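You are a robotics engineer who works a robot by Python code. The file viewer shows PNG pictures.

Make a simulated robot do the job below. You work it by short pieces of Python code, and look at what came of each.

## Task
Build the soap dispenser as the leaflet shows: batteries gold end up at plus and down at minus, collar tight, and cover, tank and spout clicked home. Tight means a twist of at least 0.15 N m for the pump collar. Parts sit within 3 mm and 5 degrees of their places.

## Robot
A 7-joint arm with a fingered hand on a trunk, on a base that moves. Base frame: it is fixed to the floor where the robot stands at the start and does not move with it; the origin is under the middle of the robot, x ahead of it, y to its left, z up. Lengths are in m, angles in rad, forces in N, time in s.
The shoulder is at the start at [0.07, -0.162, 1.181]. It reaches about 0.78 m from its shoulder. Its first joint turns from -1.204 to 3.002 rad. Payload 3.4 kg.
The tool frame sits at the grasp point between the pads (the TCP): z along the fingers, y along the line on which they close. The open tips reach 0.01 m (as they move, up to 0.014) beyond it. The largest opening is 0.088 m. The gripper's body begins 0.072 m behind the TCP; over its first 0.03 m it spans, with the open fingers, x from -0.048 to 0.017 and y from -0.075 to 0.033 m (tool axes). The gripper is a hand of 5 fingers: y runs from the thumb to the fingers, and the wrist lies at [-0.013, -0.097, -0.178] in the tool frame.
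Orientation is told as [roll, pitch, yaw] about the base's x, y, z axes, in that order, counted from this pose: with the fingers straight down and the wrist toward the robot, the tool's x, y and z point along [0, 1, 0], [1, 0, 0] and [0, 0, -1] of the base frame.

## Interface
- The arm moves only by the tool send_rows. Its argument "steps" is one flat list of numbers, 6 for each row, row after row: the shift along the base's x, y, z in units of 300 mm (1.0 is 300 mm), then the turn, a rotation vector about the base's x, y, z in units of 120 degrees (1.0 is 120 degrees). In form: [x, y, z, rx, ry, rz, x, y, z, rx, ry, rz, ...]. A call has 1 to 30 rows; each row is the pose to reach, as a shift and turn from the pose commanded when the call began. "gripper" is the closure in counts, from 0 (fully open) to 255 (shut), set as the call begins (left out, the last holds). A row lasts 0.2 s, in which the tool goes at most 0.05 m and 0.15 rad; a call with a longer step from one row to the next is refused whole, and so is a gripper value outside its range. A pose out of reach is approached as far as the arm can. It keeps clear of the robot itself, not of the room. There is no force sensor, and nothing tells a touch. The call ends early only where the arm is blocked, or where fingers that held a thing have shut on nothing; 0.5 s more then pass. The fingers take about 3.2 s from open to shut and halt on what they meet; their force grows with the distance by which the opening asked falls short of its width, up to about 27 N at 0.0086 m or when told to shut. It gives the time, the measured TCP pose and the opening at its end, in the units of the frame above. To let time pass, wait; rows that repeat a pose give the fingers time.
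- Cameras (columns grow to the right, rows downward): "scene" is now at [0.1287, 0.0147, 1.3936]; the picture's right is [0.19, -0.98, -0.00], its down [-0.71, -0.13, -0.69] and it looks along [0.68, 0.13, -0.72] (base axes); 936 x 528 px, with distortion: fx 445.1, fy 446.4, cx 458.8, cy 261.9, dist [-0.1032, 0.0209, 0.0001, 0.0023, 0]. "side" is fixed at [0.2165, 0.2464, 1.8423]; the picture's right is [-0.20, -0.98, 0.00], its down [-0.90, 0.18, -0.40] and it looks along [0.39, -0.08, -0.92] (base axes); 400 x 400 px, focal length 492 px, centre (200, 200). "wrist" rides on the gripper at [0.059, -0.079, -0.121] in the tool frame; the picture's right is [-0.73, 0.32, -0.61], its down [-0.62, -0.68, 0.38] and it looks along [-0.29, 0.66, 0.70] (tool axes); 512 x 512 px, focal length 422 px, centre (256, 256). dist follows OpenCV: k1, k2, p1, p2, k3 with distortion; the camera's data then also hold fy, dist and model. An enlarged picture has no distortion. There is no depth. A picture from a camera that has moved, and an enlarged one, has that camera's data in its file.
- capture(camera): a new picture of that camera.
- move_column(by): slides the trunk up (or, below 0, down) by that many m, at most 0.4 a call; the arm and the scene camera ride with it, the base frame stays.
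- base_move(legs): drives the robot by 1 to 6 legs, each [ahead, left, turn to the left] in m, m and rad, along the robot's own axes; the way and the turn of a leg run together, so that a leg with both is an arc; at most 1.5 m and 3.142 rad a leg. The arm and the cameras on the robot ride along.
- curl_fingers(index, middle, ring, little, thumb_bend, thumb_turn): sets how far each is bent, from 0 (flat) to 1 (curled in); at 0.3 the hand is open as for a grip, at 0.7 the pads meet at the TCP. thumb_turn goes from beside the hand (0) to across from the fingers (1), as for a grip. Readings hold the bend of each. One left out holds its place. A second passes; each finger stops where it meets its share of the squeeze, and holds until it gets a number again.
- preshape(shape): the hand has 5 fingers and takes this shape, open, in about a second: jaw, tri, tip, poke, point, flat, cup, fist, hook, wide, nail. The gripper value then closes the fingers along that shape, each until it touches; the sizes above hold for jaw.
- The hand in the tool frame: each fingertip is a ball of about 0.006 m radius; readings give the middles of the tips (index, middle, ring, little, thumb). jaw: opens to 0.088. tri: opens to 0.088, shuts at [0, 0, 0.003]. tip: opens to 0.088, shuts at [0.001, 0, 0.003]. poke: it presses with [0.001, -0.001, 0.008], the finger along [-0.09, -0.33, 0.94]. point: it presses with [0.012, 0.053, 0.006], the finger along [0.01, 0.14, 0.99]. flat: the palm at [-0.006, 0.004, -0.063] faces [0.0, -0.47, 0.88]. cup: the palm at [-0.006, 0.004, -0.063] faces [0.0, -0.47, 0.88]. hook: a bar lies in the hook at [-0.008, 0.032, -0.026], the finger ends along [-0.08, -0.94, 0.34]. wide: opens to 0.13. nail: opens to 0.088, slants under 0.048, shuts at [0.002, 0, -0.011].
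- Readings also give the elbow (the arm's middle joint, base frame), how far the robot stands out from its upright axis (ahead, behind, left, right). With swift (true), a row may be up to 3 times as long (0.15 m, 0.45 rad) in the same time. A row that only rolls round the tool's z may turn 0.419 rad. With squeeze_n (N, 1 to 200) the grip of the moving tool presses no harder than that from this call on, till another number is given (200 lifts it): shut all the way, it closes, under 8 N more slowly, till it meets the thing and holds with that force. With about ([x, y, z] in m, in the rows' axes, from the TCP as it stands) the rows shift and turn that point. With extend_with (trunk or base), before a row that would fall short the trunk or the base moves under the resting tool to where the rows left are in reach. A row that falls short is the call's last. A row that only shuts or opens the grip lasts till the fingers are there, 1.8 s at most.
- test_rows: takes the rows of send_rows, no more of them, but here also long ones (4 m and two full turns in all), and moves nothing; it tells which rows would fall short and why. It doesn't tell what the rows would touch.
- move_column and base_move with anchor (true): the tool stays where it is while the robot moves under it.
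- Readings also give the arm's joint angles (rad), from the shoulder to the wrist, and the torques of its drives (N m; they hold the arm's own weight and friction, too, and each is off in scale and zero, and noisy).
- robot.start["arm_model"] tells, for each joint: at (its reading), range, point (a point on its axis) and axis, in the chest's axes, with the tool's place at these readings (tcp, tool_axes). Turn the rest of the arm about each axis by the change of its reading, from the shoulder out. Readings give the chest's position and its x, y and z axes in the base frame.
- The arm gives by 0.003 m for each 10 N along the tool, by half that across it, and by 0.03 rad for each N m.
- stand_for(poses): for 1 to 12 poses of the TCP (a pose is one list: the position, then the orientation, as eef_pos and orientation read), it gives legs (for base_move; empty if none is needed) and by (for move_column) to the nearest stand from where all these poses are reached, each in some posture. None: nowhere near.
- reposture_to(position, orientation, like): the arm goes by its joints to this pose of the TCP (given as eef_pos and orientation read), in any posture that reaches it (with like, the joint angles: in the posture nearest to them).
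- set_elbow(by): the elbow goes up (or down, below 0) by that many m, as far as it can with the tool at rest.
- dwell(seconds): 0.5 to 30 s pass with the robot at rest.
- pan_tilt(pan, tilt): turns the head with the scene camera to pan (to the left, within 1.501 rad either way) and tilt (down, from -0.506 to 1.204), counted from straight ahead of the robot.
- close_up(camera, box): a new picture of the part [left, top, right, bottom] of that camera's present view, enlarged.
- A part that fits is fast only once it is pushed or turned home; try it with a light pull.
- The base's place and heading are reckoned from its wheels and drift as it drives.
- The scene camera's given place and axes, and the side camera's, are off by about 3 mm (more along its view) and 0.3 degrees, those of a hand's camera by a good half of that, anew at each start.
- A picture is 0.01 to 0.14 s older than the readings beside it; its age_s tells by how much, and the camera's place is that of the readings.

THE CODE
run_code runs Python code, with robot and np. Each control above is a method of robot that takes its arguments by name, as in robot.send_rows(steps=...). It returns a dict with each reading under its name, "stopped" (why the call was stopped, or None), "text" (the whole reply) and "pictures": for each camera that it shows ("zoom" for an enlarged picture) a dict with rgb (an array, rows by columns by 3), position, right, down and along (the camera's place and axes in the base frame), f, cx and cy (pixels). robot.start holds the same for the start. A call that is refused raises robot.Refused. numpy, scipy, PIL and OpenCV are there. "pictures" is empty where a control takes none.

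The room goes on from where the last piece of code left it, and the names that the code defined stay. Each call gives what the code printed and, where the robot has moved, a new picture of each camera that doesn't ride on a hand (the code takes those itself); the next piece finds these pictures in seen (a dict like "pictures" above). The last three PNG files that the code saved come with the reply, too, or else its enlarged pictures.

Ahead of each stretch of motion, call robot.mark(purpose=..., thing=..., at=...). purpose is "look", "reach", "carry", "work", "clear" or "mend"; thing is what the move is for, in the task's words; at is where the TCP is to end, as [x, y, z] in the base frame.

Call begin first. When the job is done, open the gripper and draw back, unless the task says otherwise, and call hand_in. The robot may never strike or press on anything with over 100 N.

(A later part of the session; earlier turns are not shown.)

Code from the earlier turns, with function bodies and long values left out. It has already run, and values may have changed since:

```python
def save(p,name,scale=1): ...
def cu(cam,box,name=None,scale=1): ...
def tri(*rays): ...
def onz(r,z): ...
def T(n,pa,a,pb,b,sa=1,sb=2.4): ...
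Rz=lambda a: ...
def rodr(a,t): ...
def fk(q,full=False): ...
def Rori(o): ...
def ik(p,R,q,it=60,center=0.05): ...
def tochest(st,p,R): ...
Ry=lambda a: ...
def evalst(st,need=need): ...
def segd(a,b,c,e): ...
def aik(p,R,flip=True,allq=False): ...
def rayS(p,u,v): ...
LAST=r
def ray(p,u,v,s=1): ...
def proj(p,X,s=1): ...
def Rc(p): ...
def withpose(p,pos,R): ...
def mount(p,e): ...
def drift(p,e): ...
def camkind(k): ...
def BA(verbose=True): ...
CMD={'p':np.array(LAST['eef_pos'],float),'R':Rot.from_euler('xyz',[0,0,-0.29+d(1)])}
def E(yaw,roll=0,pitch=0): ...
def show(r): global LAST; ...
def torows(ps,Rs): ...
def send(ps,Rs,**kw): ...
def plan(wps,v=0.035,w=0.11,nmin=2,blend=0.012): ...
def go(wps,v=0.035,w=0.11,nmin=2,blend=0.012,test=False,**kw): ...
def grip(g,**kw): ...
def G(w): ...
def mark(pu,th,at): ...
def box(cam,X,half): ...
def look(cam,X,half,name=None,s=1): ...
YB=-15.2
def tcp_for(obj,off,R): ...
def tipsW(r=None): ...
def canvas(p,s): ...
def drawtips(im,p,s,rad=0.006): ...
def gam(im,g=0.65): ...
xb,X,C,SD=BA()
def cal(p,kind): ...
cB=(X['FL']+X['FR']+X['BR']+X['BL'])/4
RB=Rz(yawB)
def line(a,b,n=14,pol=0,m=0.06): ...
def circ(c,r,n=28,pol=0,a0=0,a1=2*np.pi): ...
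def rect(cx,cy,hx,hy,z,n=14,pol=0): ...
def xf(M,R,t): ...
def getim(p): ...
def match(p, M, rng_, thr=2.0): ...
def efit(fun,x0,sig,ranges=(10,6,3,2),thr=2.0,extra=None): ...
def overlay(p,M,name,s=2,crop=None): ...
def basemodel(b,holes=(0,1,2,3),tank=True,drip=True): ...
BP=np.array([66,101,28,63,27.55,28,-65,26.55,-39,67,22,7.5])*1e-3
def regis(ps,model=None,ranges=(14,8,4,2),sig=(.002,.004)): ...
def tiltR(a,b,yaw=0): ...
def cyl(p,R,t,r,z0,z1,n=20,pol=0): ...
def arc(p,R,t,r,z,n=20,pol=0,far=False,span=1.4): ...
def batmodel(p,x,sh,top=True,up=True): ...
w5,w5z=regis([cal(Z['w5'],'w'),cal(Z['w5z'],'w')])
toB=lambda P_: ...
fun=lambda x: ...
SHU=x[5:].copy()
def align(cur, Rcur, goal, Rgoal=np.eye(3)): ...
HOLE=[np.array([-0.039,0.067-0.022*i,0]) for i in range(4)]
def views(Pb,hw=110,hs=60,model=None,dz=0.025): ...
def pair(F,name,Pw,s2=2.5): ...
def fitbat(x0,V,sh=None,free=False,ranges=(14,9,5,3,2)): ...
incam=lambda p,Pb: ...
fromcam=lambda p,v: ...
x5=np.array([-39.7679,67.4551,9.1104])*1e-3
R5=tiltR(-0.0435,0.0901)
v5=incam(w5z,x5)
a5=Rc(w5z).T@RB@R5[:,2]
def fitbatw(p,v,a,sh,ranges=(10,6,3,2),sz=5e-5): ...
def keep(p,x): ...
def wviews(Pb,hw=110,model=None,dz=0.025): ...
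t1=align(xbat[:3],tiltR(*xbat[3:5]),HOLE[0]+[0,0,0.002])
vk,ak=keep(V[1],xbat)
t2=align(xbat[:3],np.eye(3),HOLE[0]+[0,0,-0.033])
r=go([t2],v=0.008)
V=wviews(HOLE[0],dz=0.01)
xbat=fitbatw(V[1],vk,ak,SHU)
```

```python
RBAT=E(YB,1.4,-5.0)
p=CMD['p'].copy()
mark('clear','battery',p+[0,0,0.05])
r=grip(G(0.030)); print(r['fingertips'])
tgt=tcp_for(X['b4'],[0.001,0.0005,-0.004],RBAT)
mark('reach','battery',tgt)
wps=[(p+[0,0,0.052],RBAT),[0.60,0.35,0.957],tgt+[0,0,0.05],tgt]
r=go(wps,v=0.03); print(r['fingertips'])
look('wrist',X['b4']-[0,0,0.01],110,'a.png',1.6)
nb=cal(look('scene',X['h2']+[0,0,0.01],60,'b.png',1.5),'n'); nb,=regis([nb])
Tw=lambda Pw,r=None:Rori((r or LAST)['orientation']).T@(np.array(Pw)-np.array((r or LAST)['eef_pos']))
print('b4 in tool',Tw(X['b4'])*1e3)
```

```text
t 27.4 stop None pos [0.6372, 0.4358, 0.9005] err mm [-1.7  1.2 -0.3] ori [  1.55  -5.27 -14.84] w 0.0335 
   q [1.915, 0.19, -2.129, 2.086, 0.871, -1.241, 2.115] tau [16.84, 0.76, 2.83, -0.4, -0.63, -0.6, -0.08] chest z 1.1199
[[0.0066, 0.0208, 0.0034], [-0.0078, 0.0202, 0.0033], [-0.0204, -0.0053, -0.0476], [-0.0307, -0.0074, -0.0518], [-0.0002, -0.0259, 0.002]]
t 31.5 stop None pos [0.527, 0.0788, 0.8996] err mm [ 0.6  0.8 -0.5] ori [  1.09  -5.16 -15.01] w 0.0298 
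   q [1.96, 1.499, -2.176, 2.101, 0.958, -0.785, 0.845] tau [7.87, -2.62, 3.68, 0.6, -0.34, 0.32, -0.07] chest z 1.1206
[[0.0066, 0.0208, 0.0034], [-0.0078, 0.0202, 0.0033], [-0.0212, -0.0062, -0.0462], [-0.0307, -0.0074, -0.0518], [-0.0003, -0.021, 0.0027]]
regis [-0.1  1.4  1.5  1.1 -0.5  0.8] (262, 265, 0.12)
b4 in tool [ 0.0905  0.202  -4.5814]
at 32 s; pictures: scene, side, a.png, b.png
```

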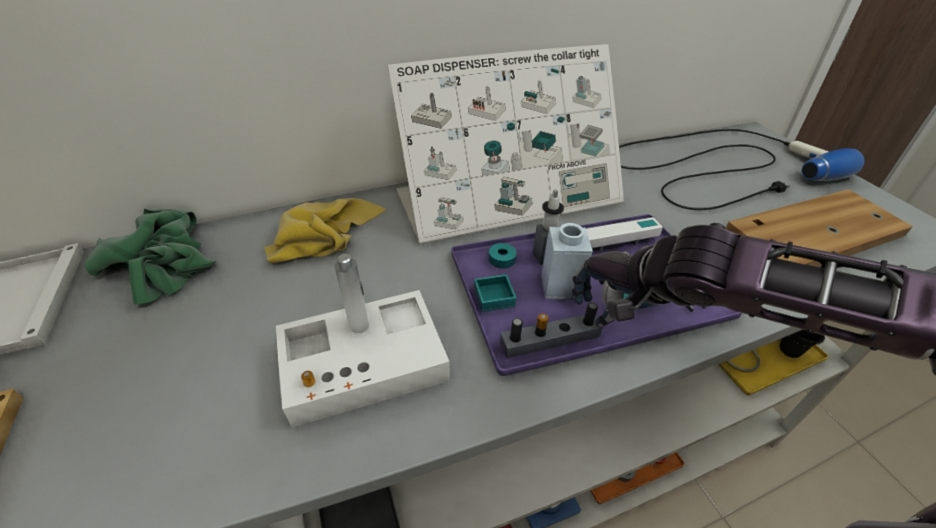

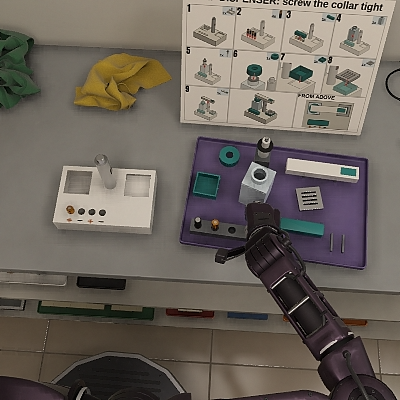

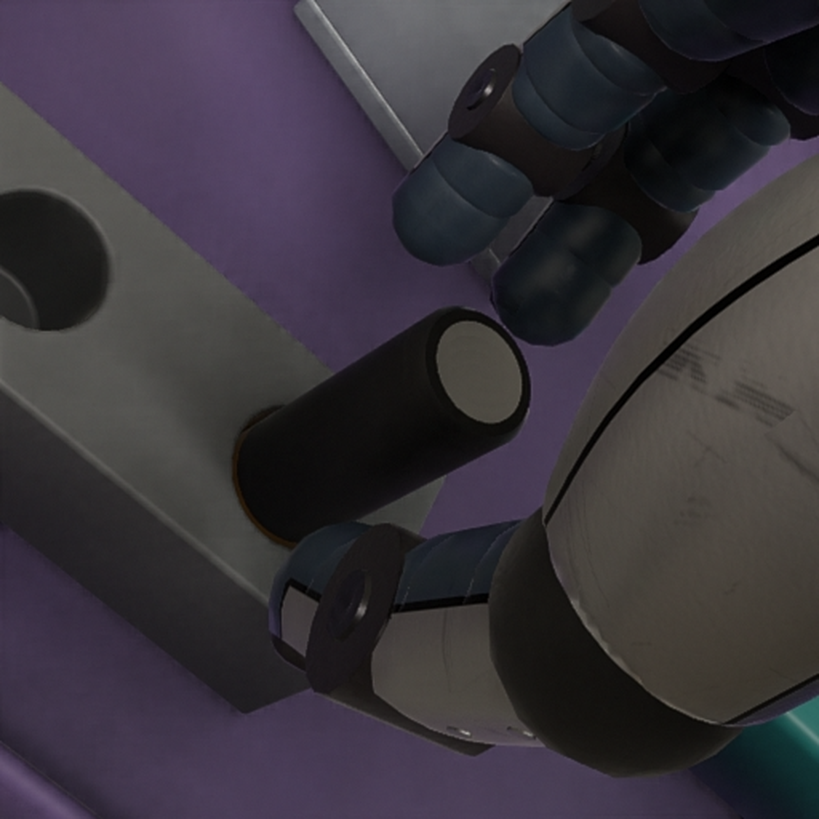

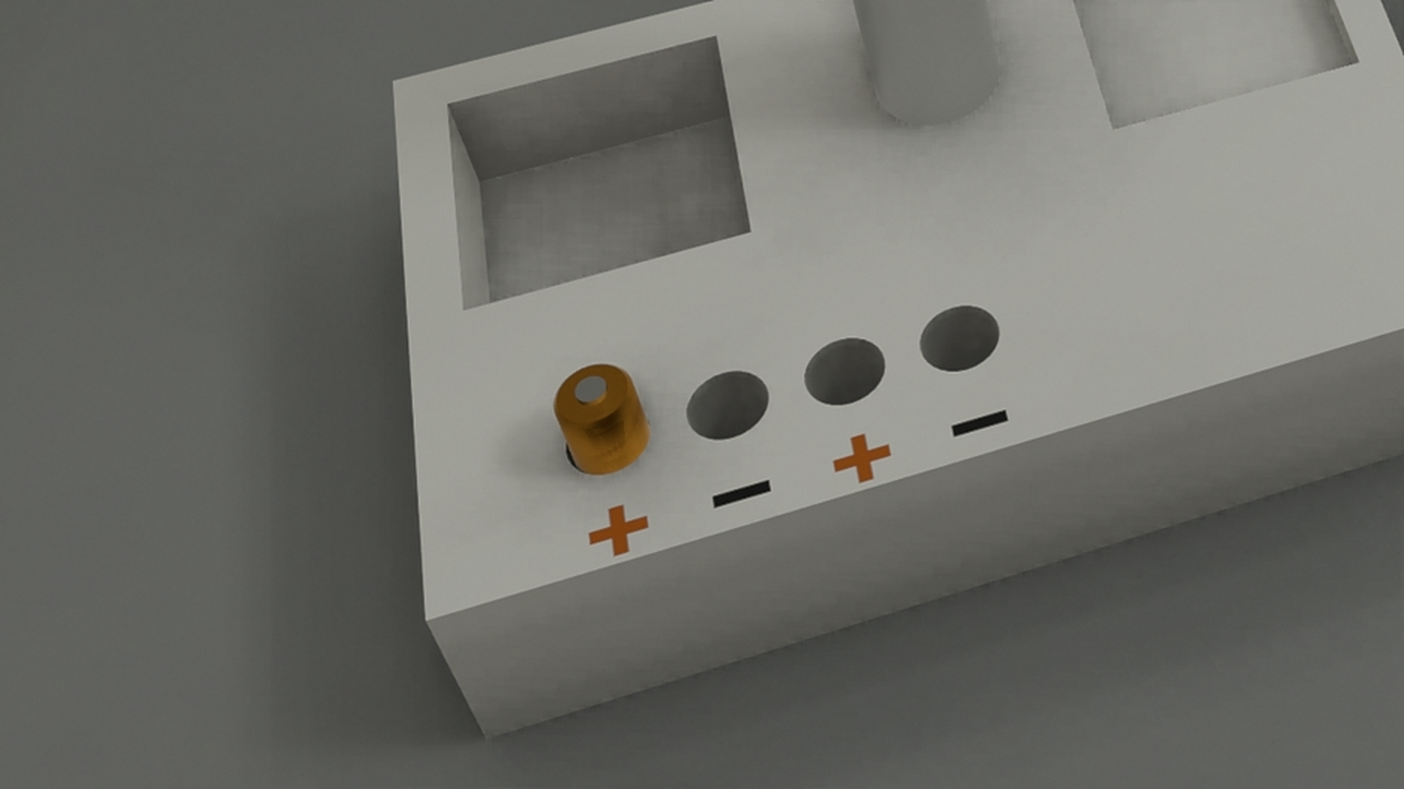

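```python
print('seated nub',toB(tri(ray(nb,590,389,1.5),(cB+RB@HOLE[0],np.array([0,0,1.])))[0])*1e3)
mark('reach','battery',CMD['p'])
r=grip(255,squeeze_n=7); print(r['fingertips'])
wpick=cal(look('wrist',X['b4']-[0,0,0.01],110),'w'); zpick=LAST['eef_pos'][2]
def carrybat(i):
    p=CMD['p'].copy()
    tgt=np.array([0.6392,0.4345,0.9405])+RB@(HOLE[i]-HOLE[0])
    mark('carry','battery',tgt)
    r=go([p+[0,0,0.07],tgt+[-0.03,-0.07,0.03],tgt+[0,0,0.022],tgt],v=0.028); print(r['fingertips'])
carrybat(1)
MB=basemodel(BP,holes=(1,2,3))
V=views(HOLE[1],model=MB); save(V[1],'a.png',2); save(V[2],'b.png',1.5)
```

```text
seated nub [-38.9631  66.8115  15.7992]
t 34.2 stop None pos [0.5262, 0.0773, 0.8999] err mm [-0.2 -0.7 -0.2] ori [  1.09  -5.16 -15.01] w 0.0041 
   q [1.96, 1.499, -2.175, 2.1, 0.96, -0.784, 0.841] tau [7.97, -2.99, 3.32, 0.26, -0.29, 0.4, -0.08] chest z 1.1206
[[0.0083, 0.0083, 0.0036], [-0.0076, 0.0071, 0.0029], [-0.0212, -0.005, -0.0543], [-0.0311, -0.0049, -0.0589], [-0.0014, -0.0113, 0.0038]]
t 38.4 stop None pos [0.6333, 0.4128, 0.9387] err mm [-0.2 -0.5 -1.8] ori [  1.43  -5.21 -15.07] w 0.0028 
   q [2.007, 0.293, -2.089, 2.143, 0.958, -1.227, 2.025] tau [16.01, 0.84, 2.86, -0.6, -0.56, -0.22, -0.08] chest z 1.1193
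[[0.0083, 0.0083, 0.0036], [-0.007, 0.0068, 0.0032], [-0.0213, -0.0042, -0.0544], [-0.0311, -0.0049, -0.0589], [0.0008, -0.0114, 0.0021]]
regis [-2.5  0.7  1.1  2.8 -0.   0.2] (322, 343, 0.24)
regis [-0.2  0.8  1.5  0.1 -0.4  0.5] (143, 152, 0.22)
at 38 s; pictures: scene, side, a.png, b.png
```

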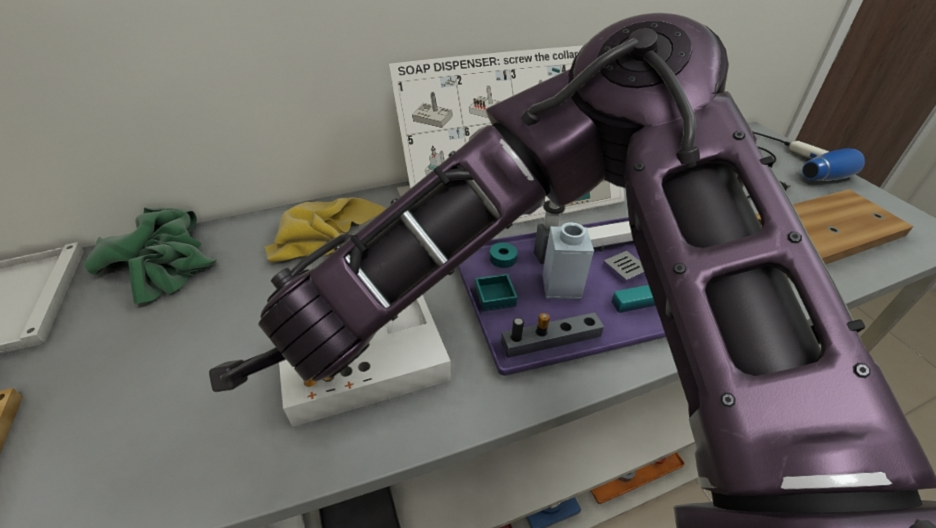

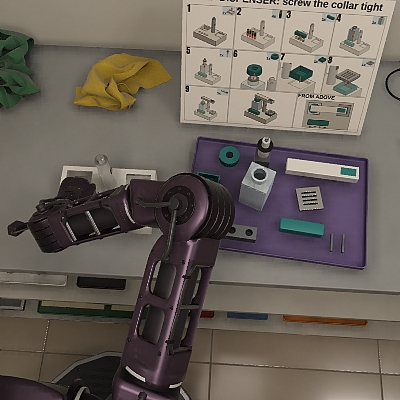

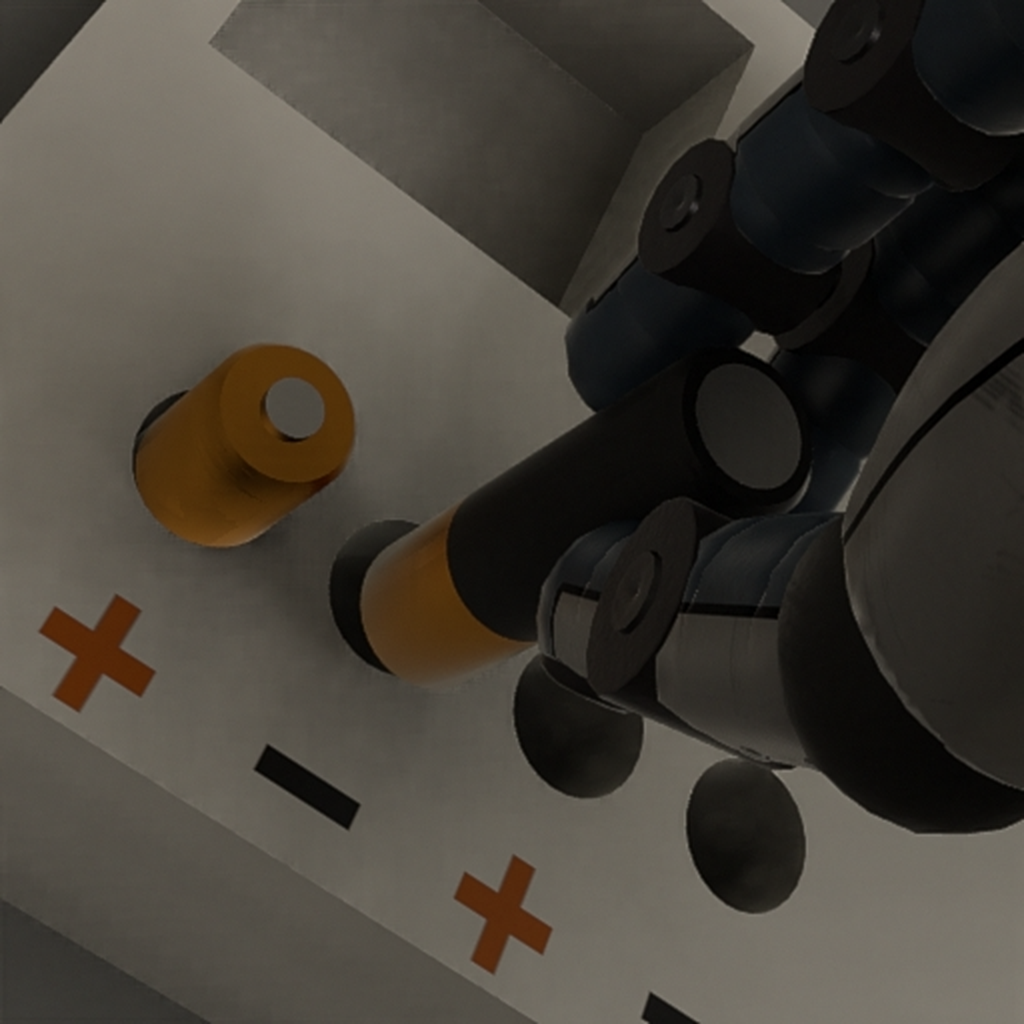

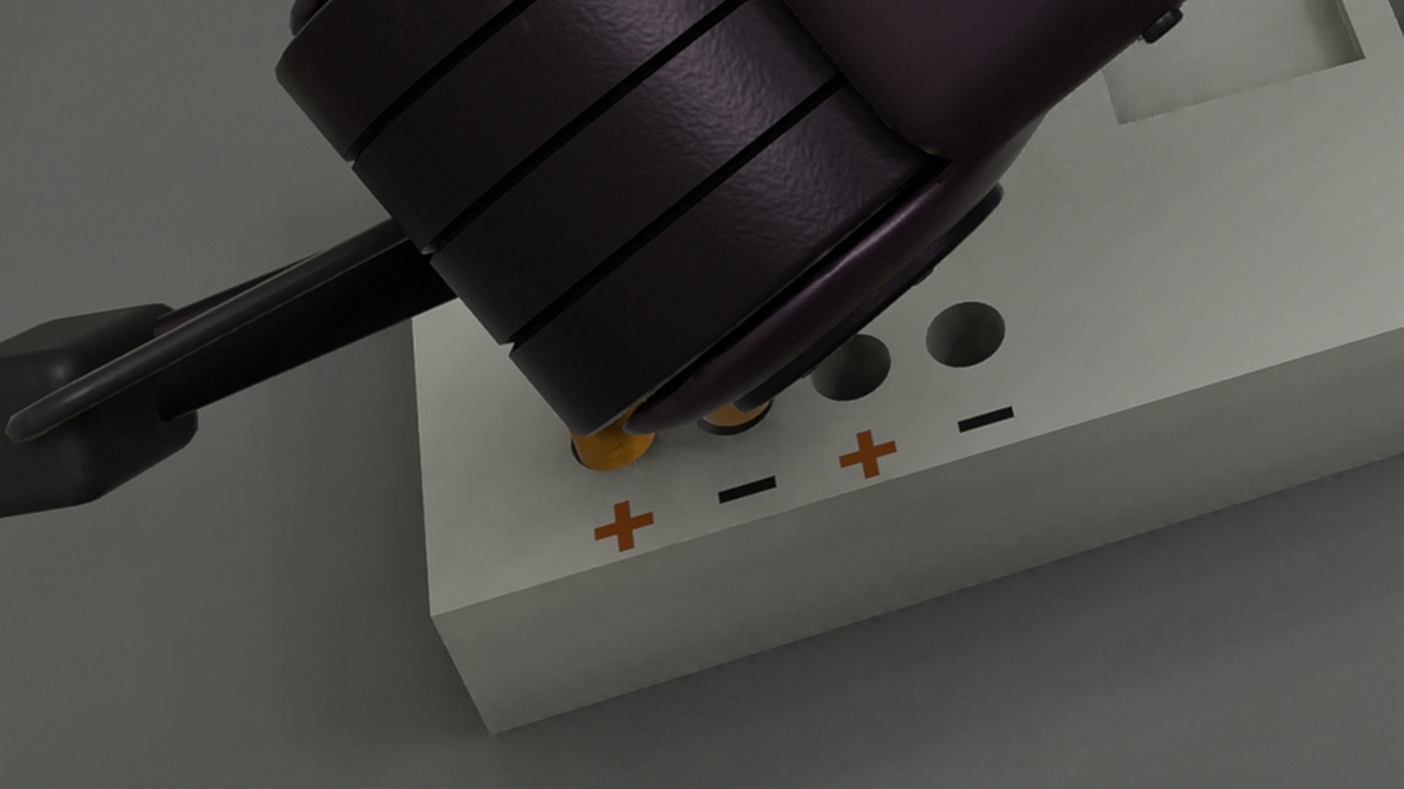

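```python
def batD(p,x,rd=0.0052,top=True):
    R=RB@tiltR(x[3],x[4]); t=cB+RB@x[:3]; r=0.00705
    L=[arc(p,R,t,r,0.00235)] if top else [arc(p,R,t,r,0.00235,span=0.8)]
    if top: L+=[cyl(p,R,t,r,0.004,0.046,24),arc(p,R,t,r,0.0176),circ((0,0,0.0504),rd,30)]
    return xf(np.vstack(L),R,t)
bot=toB(tri(ray(V[1],432,603,2),ray(V[2],733,396,1.5))[0]); top=toB(onz(ray(V[1],749,426,2),cB[2]+bot[2]+0.048)); print(bot,top)
x0=np.r_[bot-[0,0,0.00235],-(top-bot)[1]/0.048,(top-bot)[0]/0.048,0.0052]
for useS in (0,1):
    fun=lambda x:[(V[1],batD(V[1],x,x[5])),(V[2],batD(V[2],x,x[5],False))][:1+useS]
    x,sd,st_=efit(fun,x0,[.003]*3+[.08]*2+[.0005],ranges=(8,5,3,2),thr=1.2); print(x*1e3,sd*1e3,st_)
pair(fun(x),'a.png',cB+RB@x[:3])
print('z prior from pick: top',0.904+LAST['eef_pos'][2]-zpick-cB[2], 'cam z shift',V[1]['position'][2]-wpick['position'][2]+X['b4'][2]-cB[2])
```

```text
[-0.0417  0.0441  0.0058] [-0.0414  0.0431  0.0538]
[-42.948   44.3066   4.9905   8.0933   4.5309   5.0464] [0.2231 0.1245 0.4659 2.3594 3.6671 0.038 ] (89, 106, 0.26)
[-42.4307  44.0495   4.02    12.4168  10.5184   5.1038] [0.1357 0.0624 0.219  1.6338 1.6299 0.0282] (110, 127, 0.32)
z prior from pick: top 0.055996350792857696 cam z shift 0.05509843765751976
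at 38 s; pictures: a.png
```

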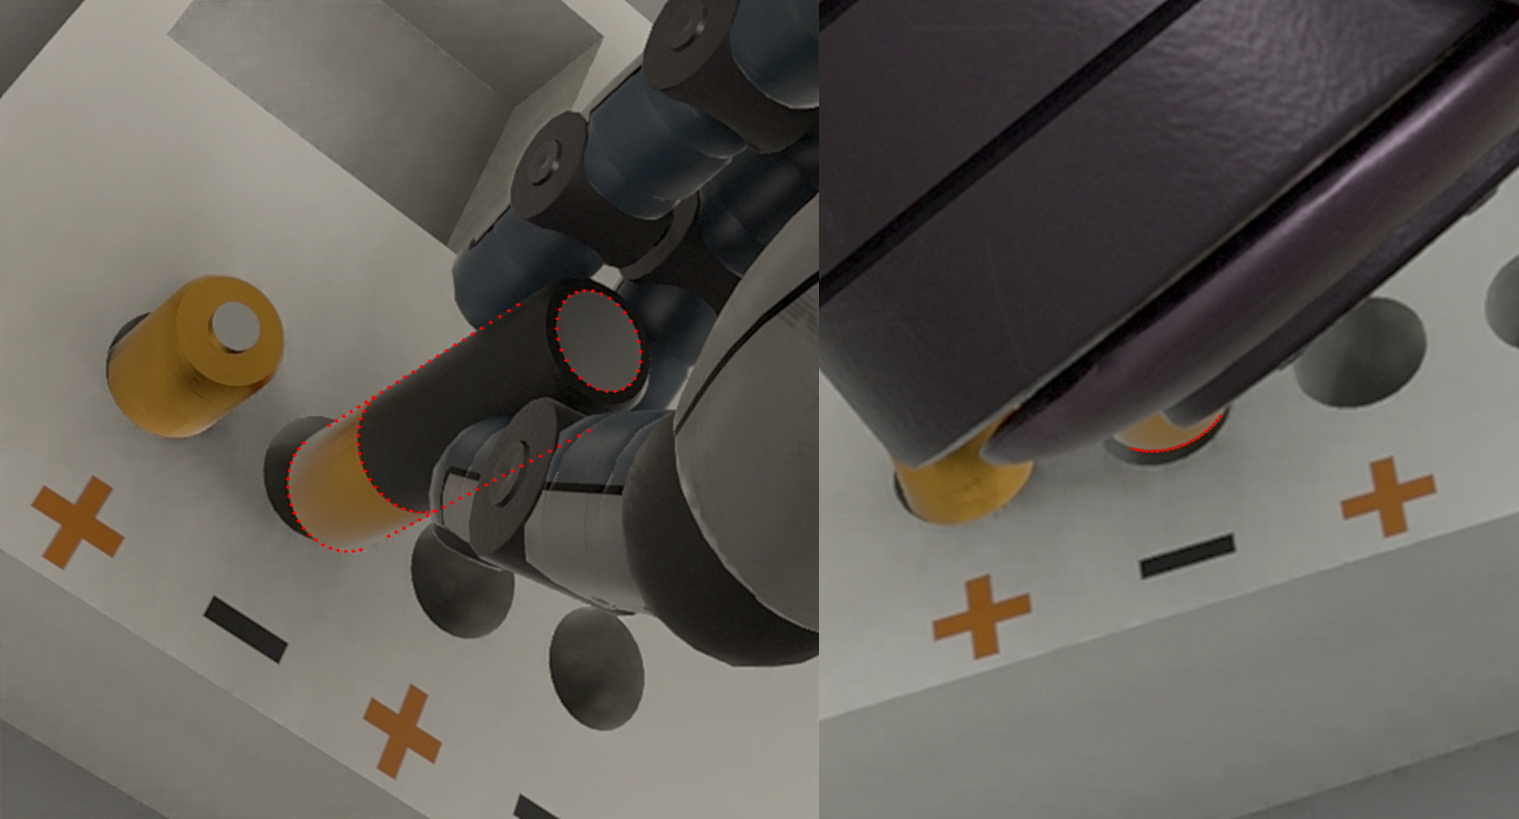

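```python
RD=0.0051
def fitw(p,v,a,up,ranges=(10,6,3,2),sz=5e-5):
    x0=fromcam(p,v); ax=RB.T@Rc(p)@a
    def fun(x):
        M=batmodel(p,x,SHU) if up else batD(p,x,RD)
        return [(p,M[vis])]
    xx=np.r_[x0,-ax[1],ax[0]]; vis=(batmodel(p,xx,SHU) if up else batD(p,xx,RD))[:,2]>cB[2]+0.0005
    x,sd,st_=efit(fun,xx,[.003,.003,sz,.08,.08],ranges=ranges,thr=1.2)
    print('bat',np.round(x[:3]*1e3,2),'tilt deg',np.round(np.degrees(x[3:5]),1),st_); overlay(*fun(x)[0],'a.png',1.6); return x
xbat=x[:5].copy(); vk,ak=keep(V[1],xbat)
def enter(i,xbat):
    t1=align(xbat[:3],tiltR(*xbat[3:5]),HOLE[i]+[0,0,0.002]); t2=align(xbat[:3],tiltR(*xbat[3:5]),HOLE[i]+[0,0,-0.004])
    mark('carry','battery',t2[0]); r=go([t1,t2],v=0.003,blend=0); print(r['fingertips'])
enter(1,xbat)
V=wviews(HOLE[1],model=MB); xbat=fitw(V[1],vk,ak,False)
```

```text
t 39.7 stop None pos [0.6348, 0.4129, 0.9322] err mm [-1.9 -1.1 -0.3] ori [  0.8   -5.44 -14.95] w 0.0025 
   q [1.988, 0.278, -2.096, 2.128, 0.939, -1.234, 2.028] tau [15.64, 0.34, 2.9, -0.5, -0.52, -0.29, -0.06] chest z 1.1193
[[0.0083, 0.0083, 0.0036], [-0.007, 0.0068, 0.0032], [-0.0213, -0.0042, -0.0544], [-0.0311, -0.0049, -0.0589], [0.0008, -0.0114, 0.0021]]
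regis [-0.8  1.1  1.   2.4  2.1  1.9] (302, 318, 0.24)
bat [-39.27  45.52  -2.82] tilt deg [0.5 0.4] (76, 91, 0.3)
at 40 s; pictures: scene, side, a.png
```

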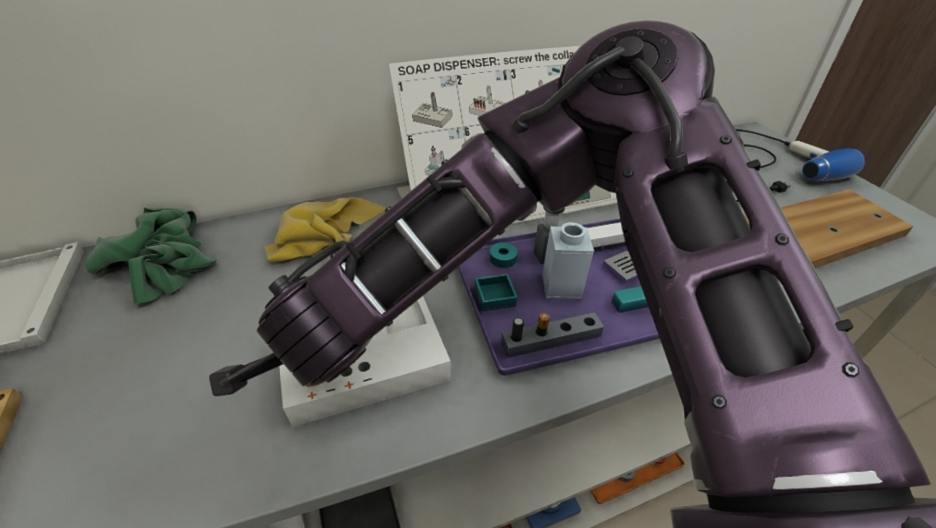

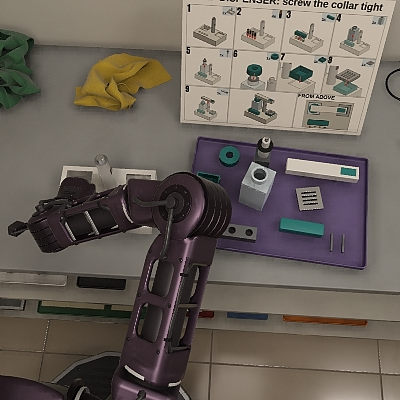

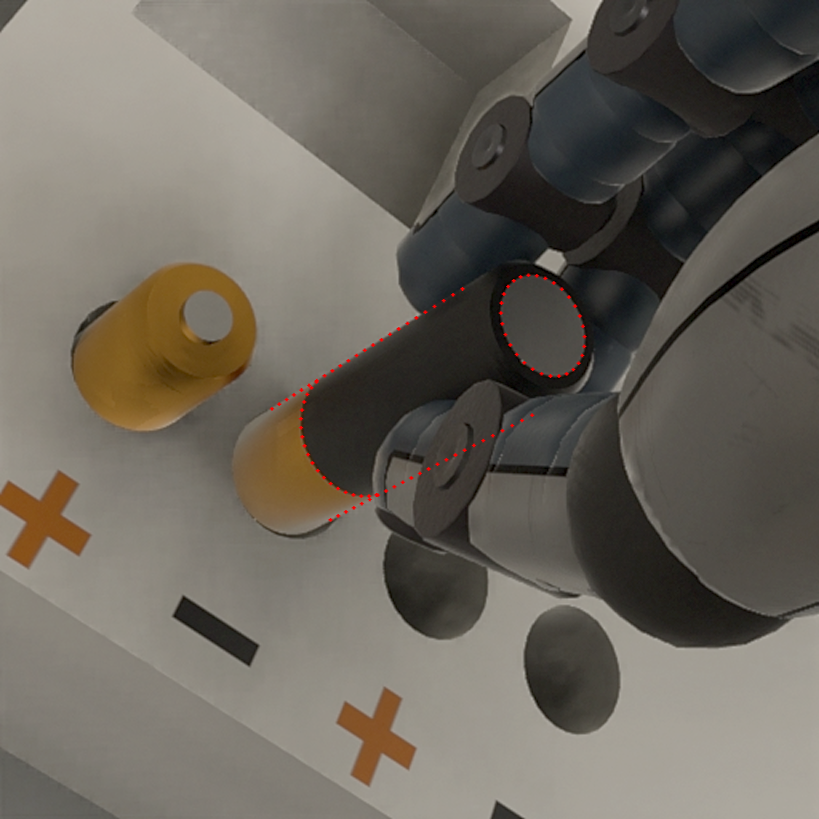

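```python
vk,ak=keep(V[1],xbat)
def lower(i,xbat):
    t2=align(xbat[:3],np.eye(3),HOLE[i]+[0,0,-0.032]); mark('carry','battery',t2[0]); r=go([t2],v=0.008); print(r['fingertips'])
lower(1,xbat)
V=wviews(HOLE[1],model=MB,dz=0.01); xbat=fitw(V[1],vk,ak,False)
```

```text
t 41.2 stop None pos [0.6342, 0.4126, 0.904] err mm [-2.6 -0.8  0.7] ori [  0.86  -5.44 -14.95] w 0.0025 
   q [1.925, 0.26, -2.142, 2.117, 0.853, -1.234, 2.08] tau [14.02, 0.83, 1.88, -0.2, -0.3, -0.14, -0.15] chest z 1.121
[[0.0083, 0.0083, 0.0036], [-0.007, 0.0068, 0.0032], [-0.0213, -0.0042, -0.0544], [-0.0311, -0.0049, -0.0589], [0.0008, -0.0114, 0.0021]]
regis [-1.9  1.1  0.6  1.9  1.6  2.8] (189, 209, 0.25)
bat [-39.1   45.13 -30.49] tilt deg [ 0.9 -0.2] (40, 43, 0.2)
at 41 s; pictures: scene, side, a.png
```

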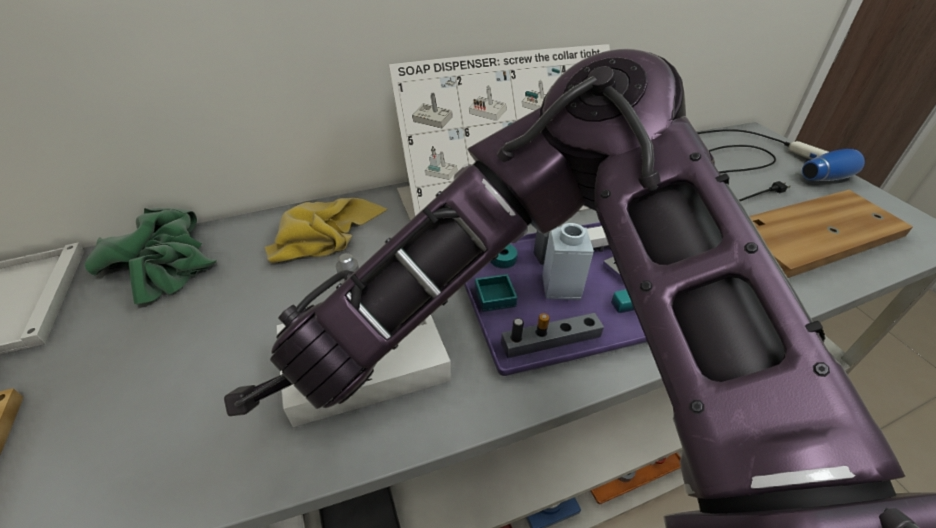

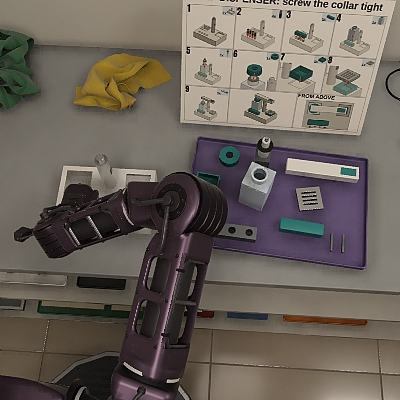

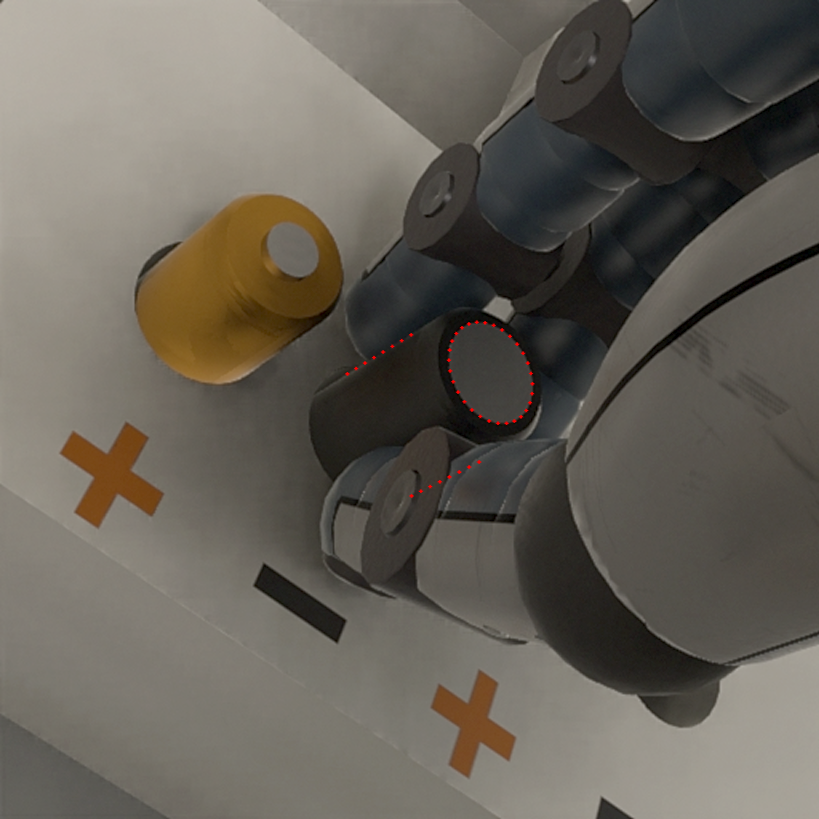

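```python
def nextbat(n):
    p=CMD['p'].copy()
    mark('clear','battery',p+[0,0,0.05]); r=grip(G(0.030))
    tgt=tcp_for(X[n],[0.0005,0.0015,-0.004],RBAT)
    mark('reach','battery',tgt)
    r=go([(p+[0,0,0.05],RBAT),p+[-0.03,-0.07,0.054],tgt+[0,0,0.05],tgt],v=0.03); print(n,'in tool',Tw(X[n])*1e3)
    return r
r=nextbat('b2')
look('scene',X['h2']+[0,0,0.01],60,'c.png',1)
off=Tw(X['b2'])
if r['stopped'] is None and abs(off[0])<0.003 and abs(off[1])<0.005:
    r=grip(255,squeeze_n=7); print(r['fingertips'])
    if r['fingertips'][0][1]-r['fingertips'][4][1]>0.016:
        carrybat(2)
        MB=basemodel(BP,holes=(2,3))
        V=views(HOLE[2],model=MB); save(V[1],'a.png',2); save(V[2],'b.png',1.5)
```

```text
t 42.7 stop None pos [0.6351, 0.4123, 0.9025] err mm [-1.7 -1.1 -0.8] ori [  0.46  -5.61 -15.07] w 0.0346 
   q [1.923, 0.255, -2.143, 2.115, 0.853, -1.239, 2.08] tau [15.86, 0.24, 2.39, -0.21, -0.28, -0.32, -0.14] chest z 1.1209
t 46.3 stop None pos [0.55, 0.145, 0.8988] err mm [-0.6 -1.4 -0.9] ori [  1.15  -5.27 -15.07] w 0.0313 
   q [1.869, 1.325, -2.121, 2.231, 0.773, -0.913, 1.199] tau [10.91, -1.57, 3.2, 0.43, -0.47, 0.33, -0.04] chest z 1.1191
b2 in tool [ 1.9548  1.8248 -4.8746]
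t 48.2 stop None pos [0.5501, 0.1452, 0.8991] err mm [-0.5 -1.2 -0.6] ori [  1.15  -5.27 -15.07] w 0.0054 
   q [1.871, 1.325, -2.121, 2.231, 0.773, -0.913, 1.199] tau [9.75, -1.6, 3.3, 0.17, -0.39, 0.22, -0.11] chest z 1.1191
[[0.0082, 0.0063, 0.0037], [-0.0068, 0.0054, 0.0032], [-0.0214, -0.006, -0.0494], [-0.0301, -0.0066, -0.0555], [0.0002, -0.0136, 0.0026]]
t 51.7 stop None pos [0.6263, 0.3918, 0.9399] err mm [-1.4 -0.2 -0.6] ori [  1.03  -5.27 -15.07] w 0.0071 
   q [2.014, 0.365, -2.107, 2.187, 0.934, -1.222, 2.0] tau [15.33, 0.77, 2.83, -0.24, -0.59, -0.22, -0.06] chest z 1.1201
[[0.0082, 0.0063, 0.0037], [-0.0068, 0.0054, 0.0032], [-0.0208, -0.0039, -0.0544], [-0.0311, -0.0042, -0.0593], [0.0002, -0.0136, 0.0026]]
regis [-0.6  1.6  0.7  2.1  0.5  0.5] (258, 279, 0.2)
regis [-0.2  1.1  1.5  0.5 -0.5  0.8] (159, 172, 0.17)
at 52 s; pictures: scene, side, c.png, a.png, b.png
```

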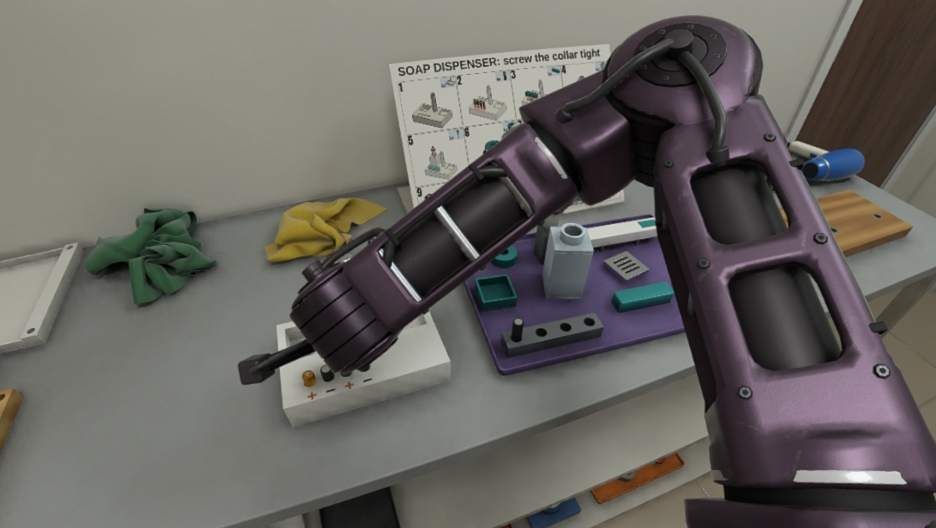

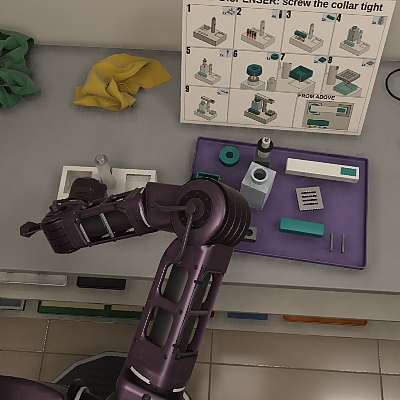

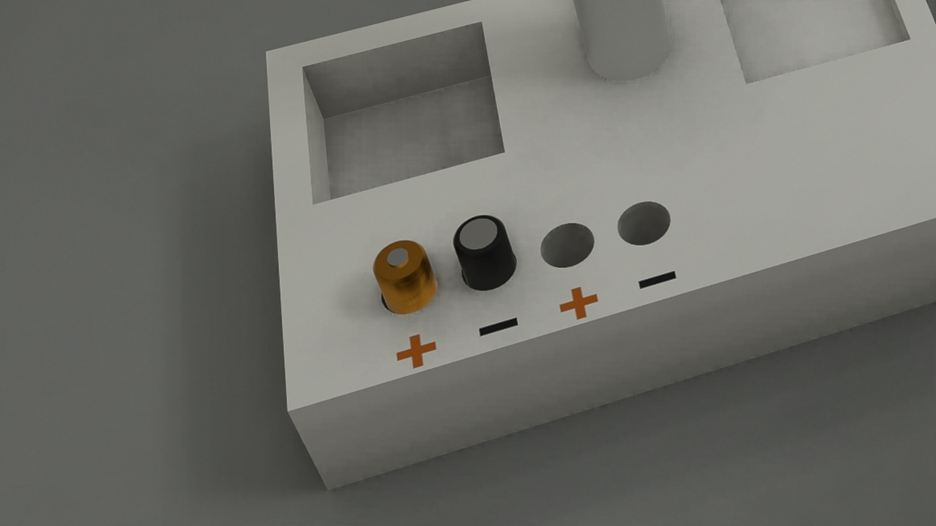

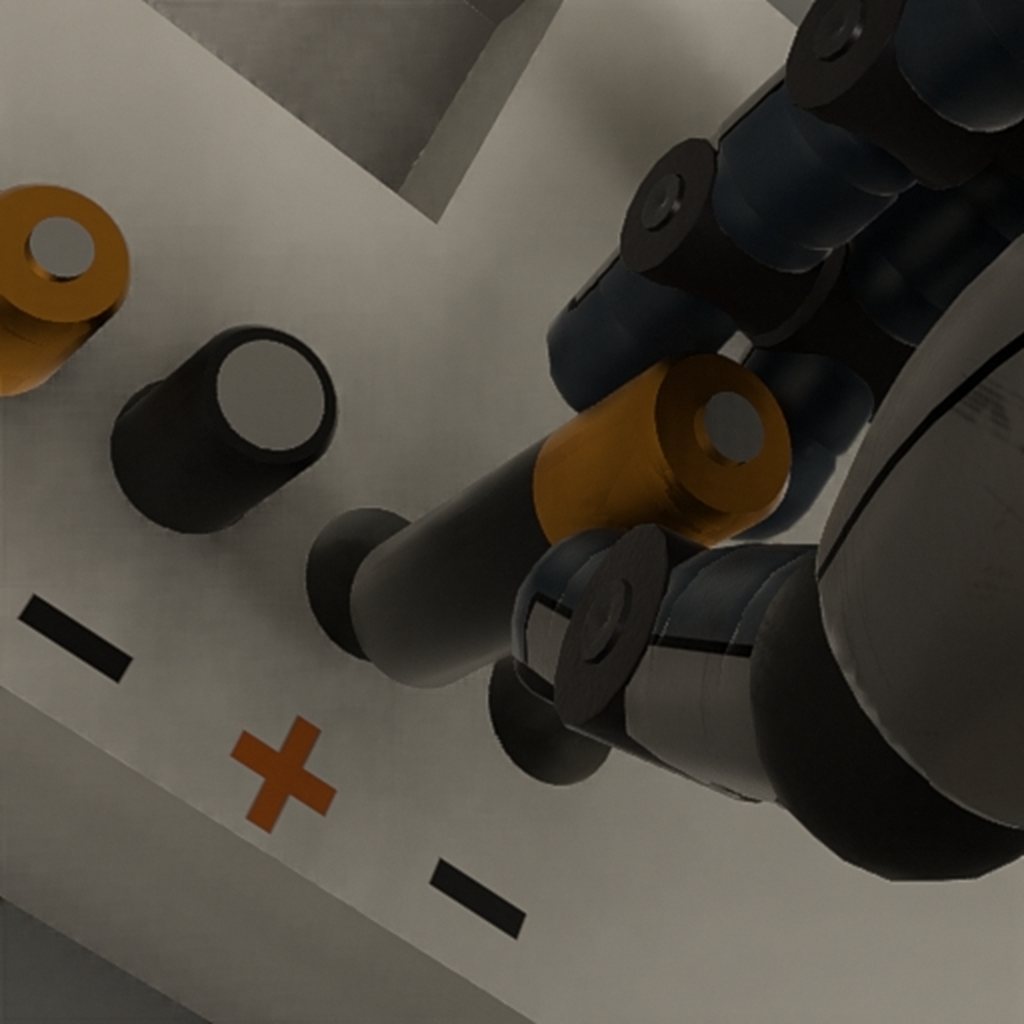

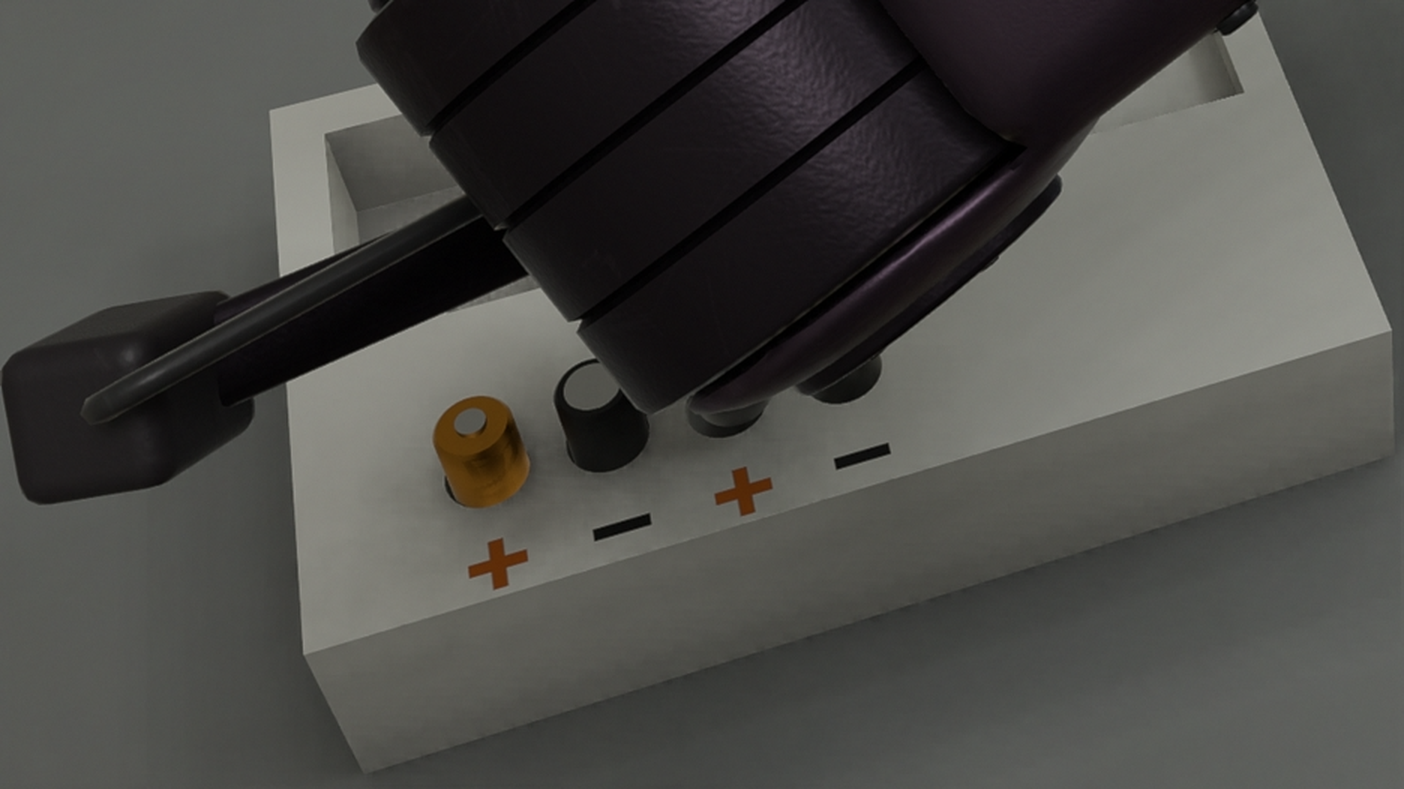

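```python
bot=toB(onz(ray(V[1],422,606,2),cB[2]+0.0065)); top=toB(onz(ray(V[1],734,427,2),cB[2]+bot[2]+0.0494)); print(bot,top)
x0=np.r_[bot-[0,0,0.001],-(top-bot)[1]/0.049,(top-bot)[0]/0.049]
vk,ak=keep(V[1],x0); xbat=fitw(V[1],vk,ak,True,sz=0.002)
print('tcp',toB(LAST['eef_pos'])*1e3,'second battery top',toB(tri(ray(V[1],270,394,2),(cB+RB@HOLE[1],np.array([0,0,1.])))[0])*1e3, 'first',toB(tri(ray(V[1],62,246,2),(cB+RB@HOLE[0],np.array([0,0,1.])))[0])*1e3)
```

```text
[-0.042   0.0203  0.0065] [-0.0434  0.021   0.0559]
bat [-43.63  20.98   7.59] tilt deg [-1.2 -1.6] (104, 118, 0.28)
tcp [-44.4004  20.4074  53.0964] second battery top [-39.0363  44.888   16.0771] first [-39.022   66.7695  16.063 ]
at 52 s; pictures: a.png
```

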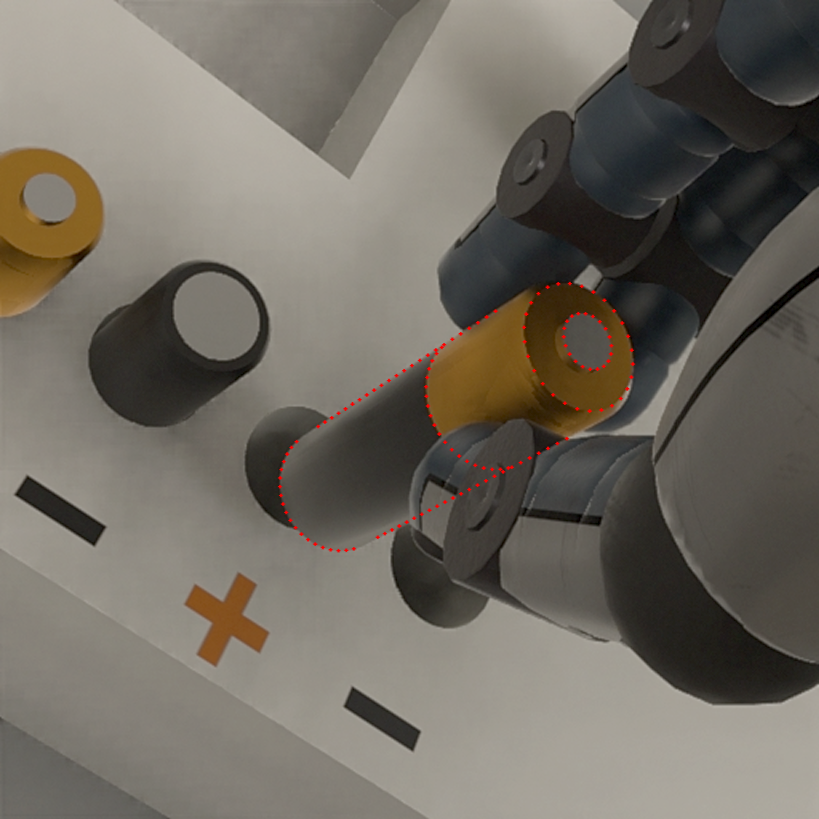

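```python
vk,ak=keep(V[1],xbat)
enter(2,xbat)
V=wviews(HOLE[2],model=MB); xbat=fitw(V[1],vk,ak,True)
```

```text
t 53.5 stop None pos [0.6329, 0.3898, 0.9279] err mm [-0.8 -1.7 -1. ] ori [  2.35  -3.38 -15.36] w 0.0071 
   q [1.979, 0.377, -2.11, 2.149, 0.932, -1.18, 1.976] tau [15.32, -0.1, 3.06, -0.68, -0.51, -0.18, -0.13] chest z 1.1201
[[0.0082, 0.0063, 0.0037], [-0.0068, 0.0054, 0.0032], [-0.0208, -0.0039, -0.0544], [-0.0311, -0.0042, -0.0593], [0.0002, -0.0136, 0.0026]]
regis [-0.9  1.3  0.8 -0.  -0.   2.2] (257, 278, 0.25)
bat [-39.19  22.67  -3.6 ] tilt deg [0.9 0.4] (82, 99, 0.31)
at 53 s; pictures: scene, side, a.png
```

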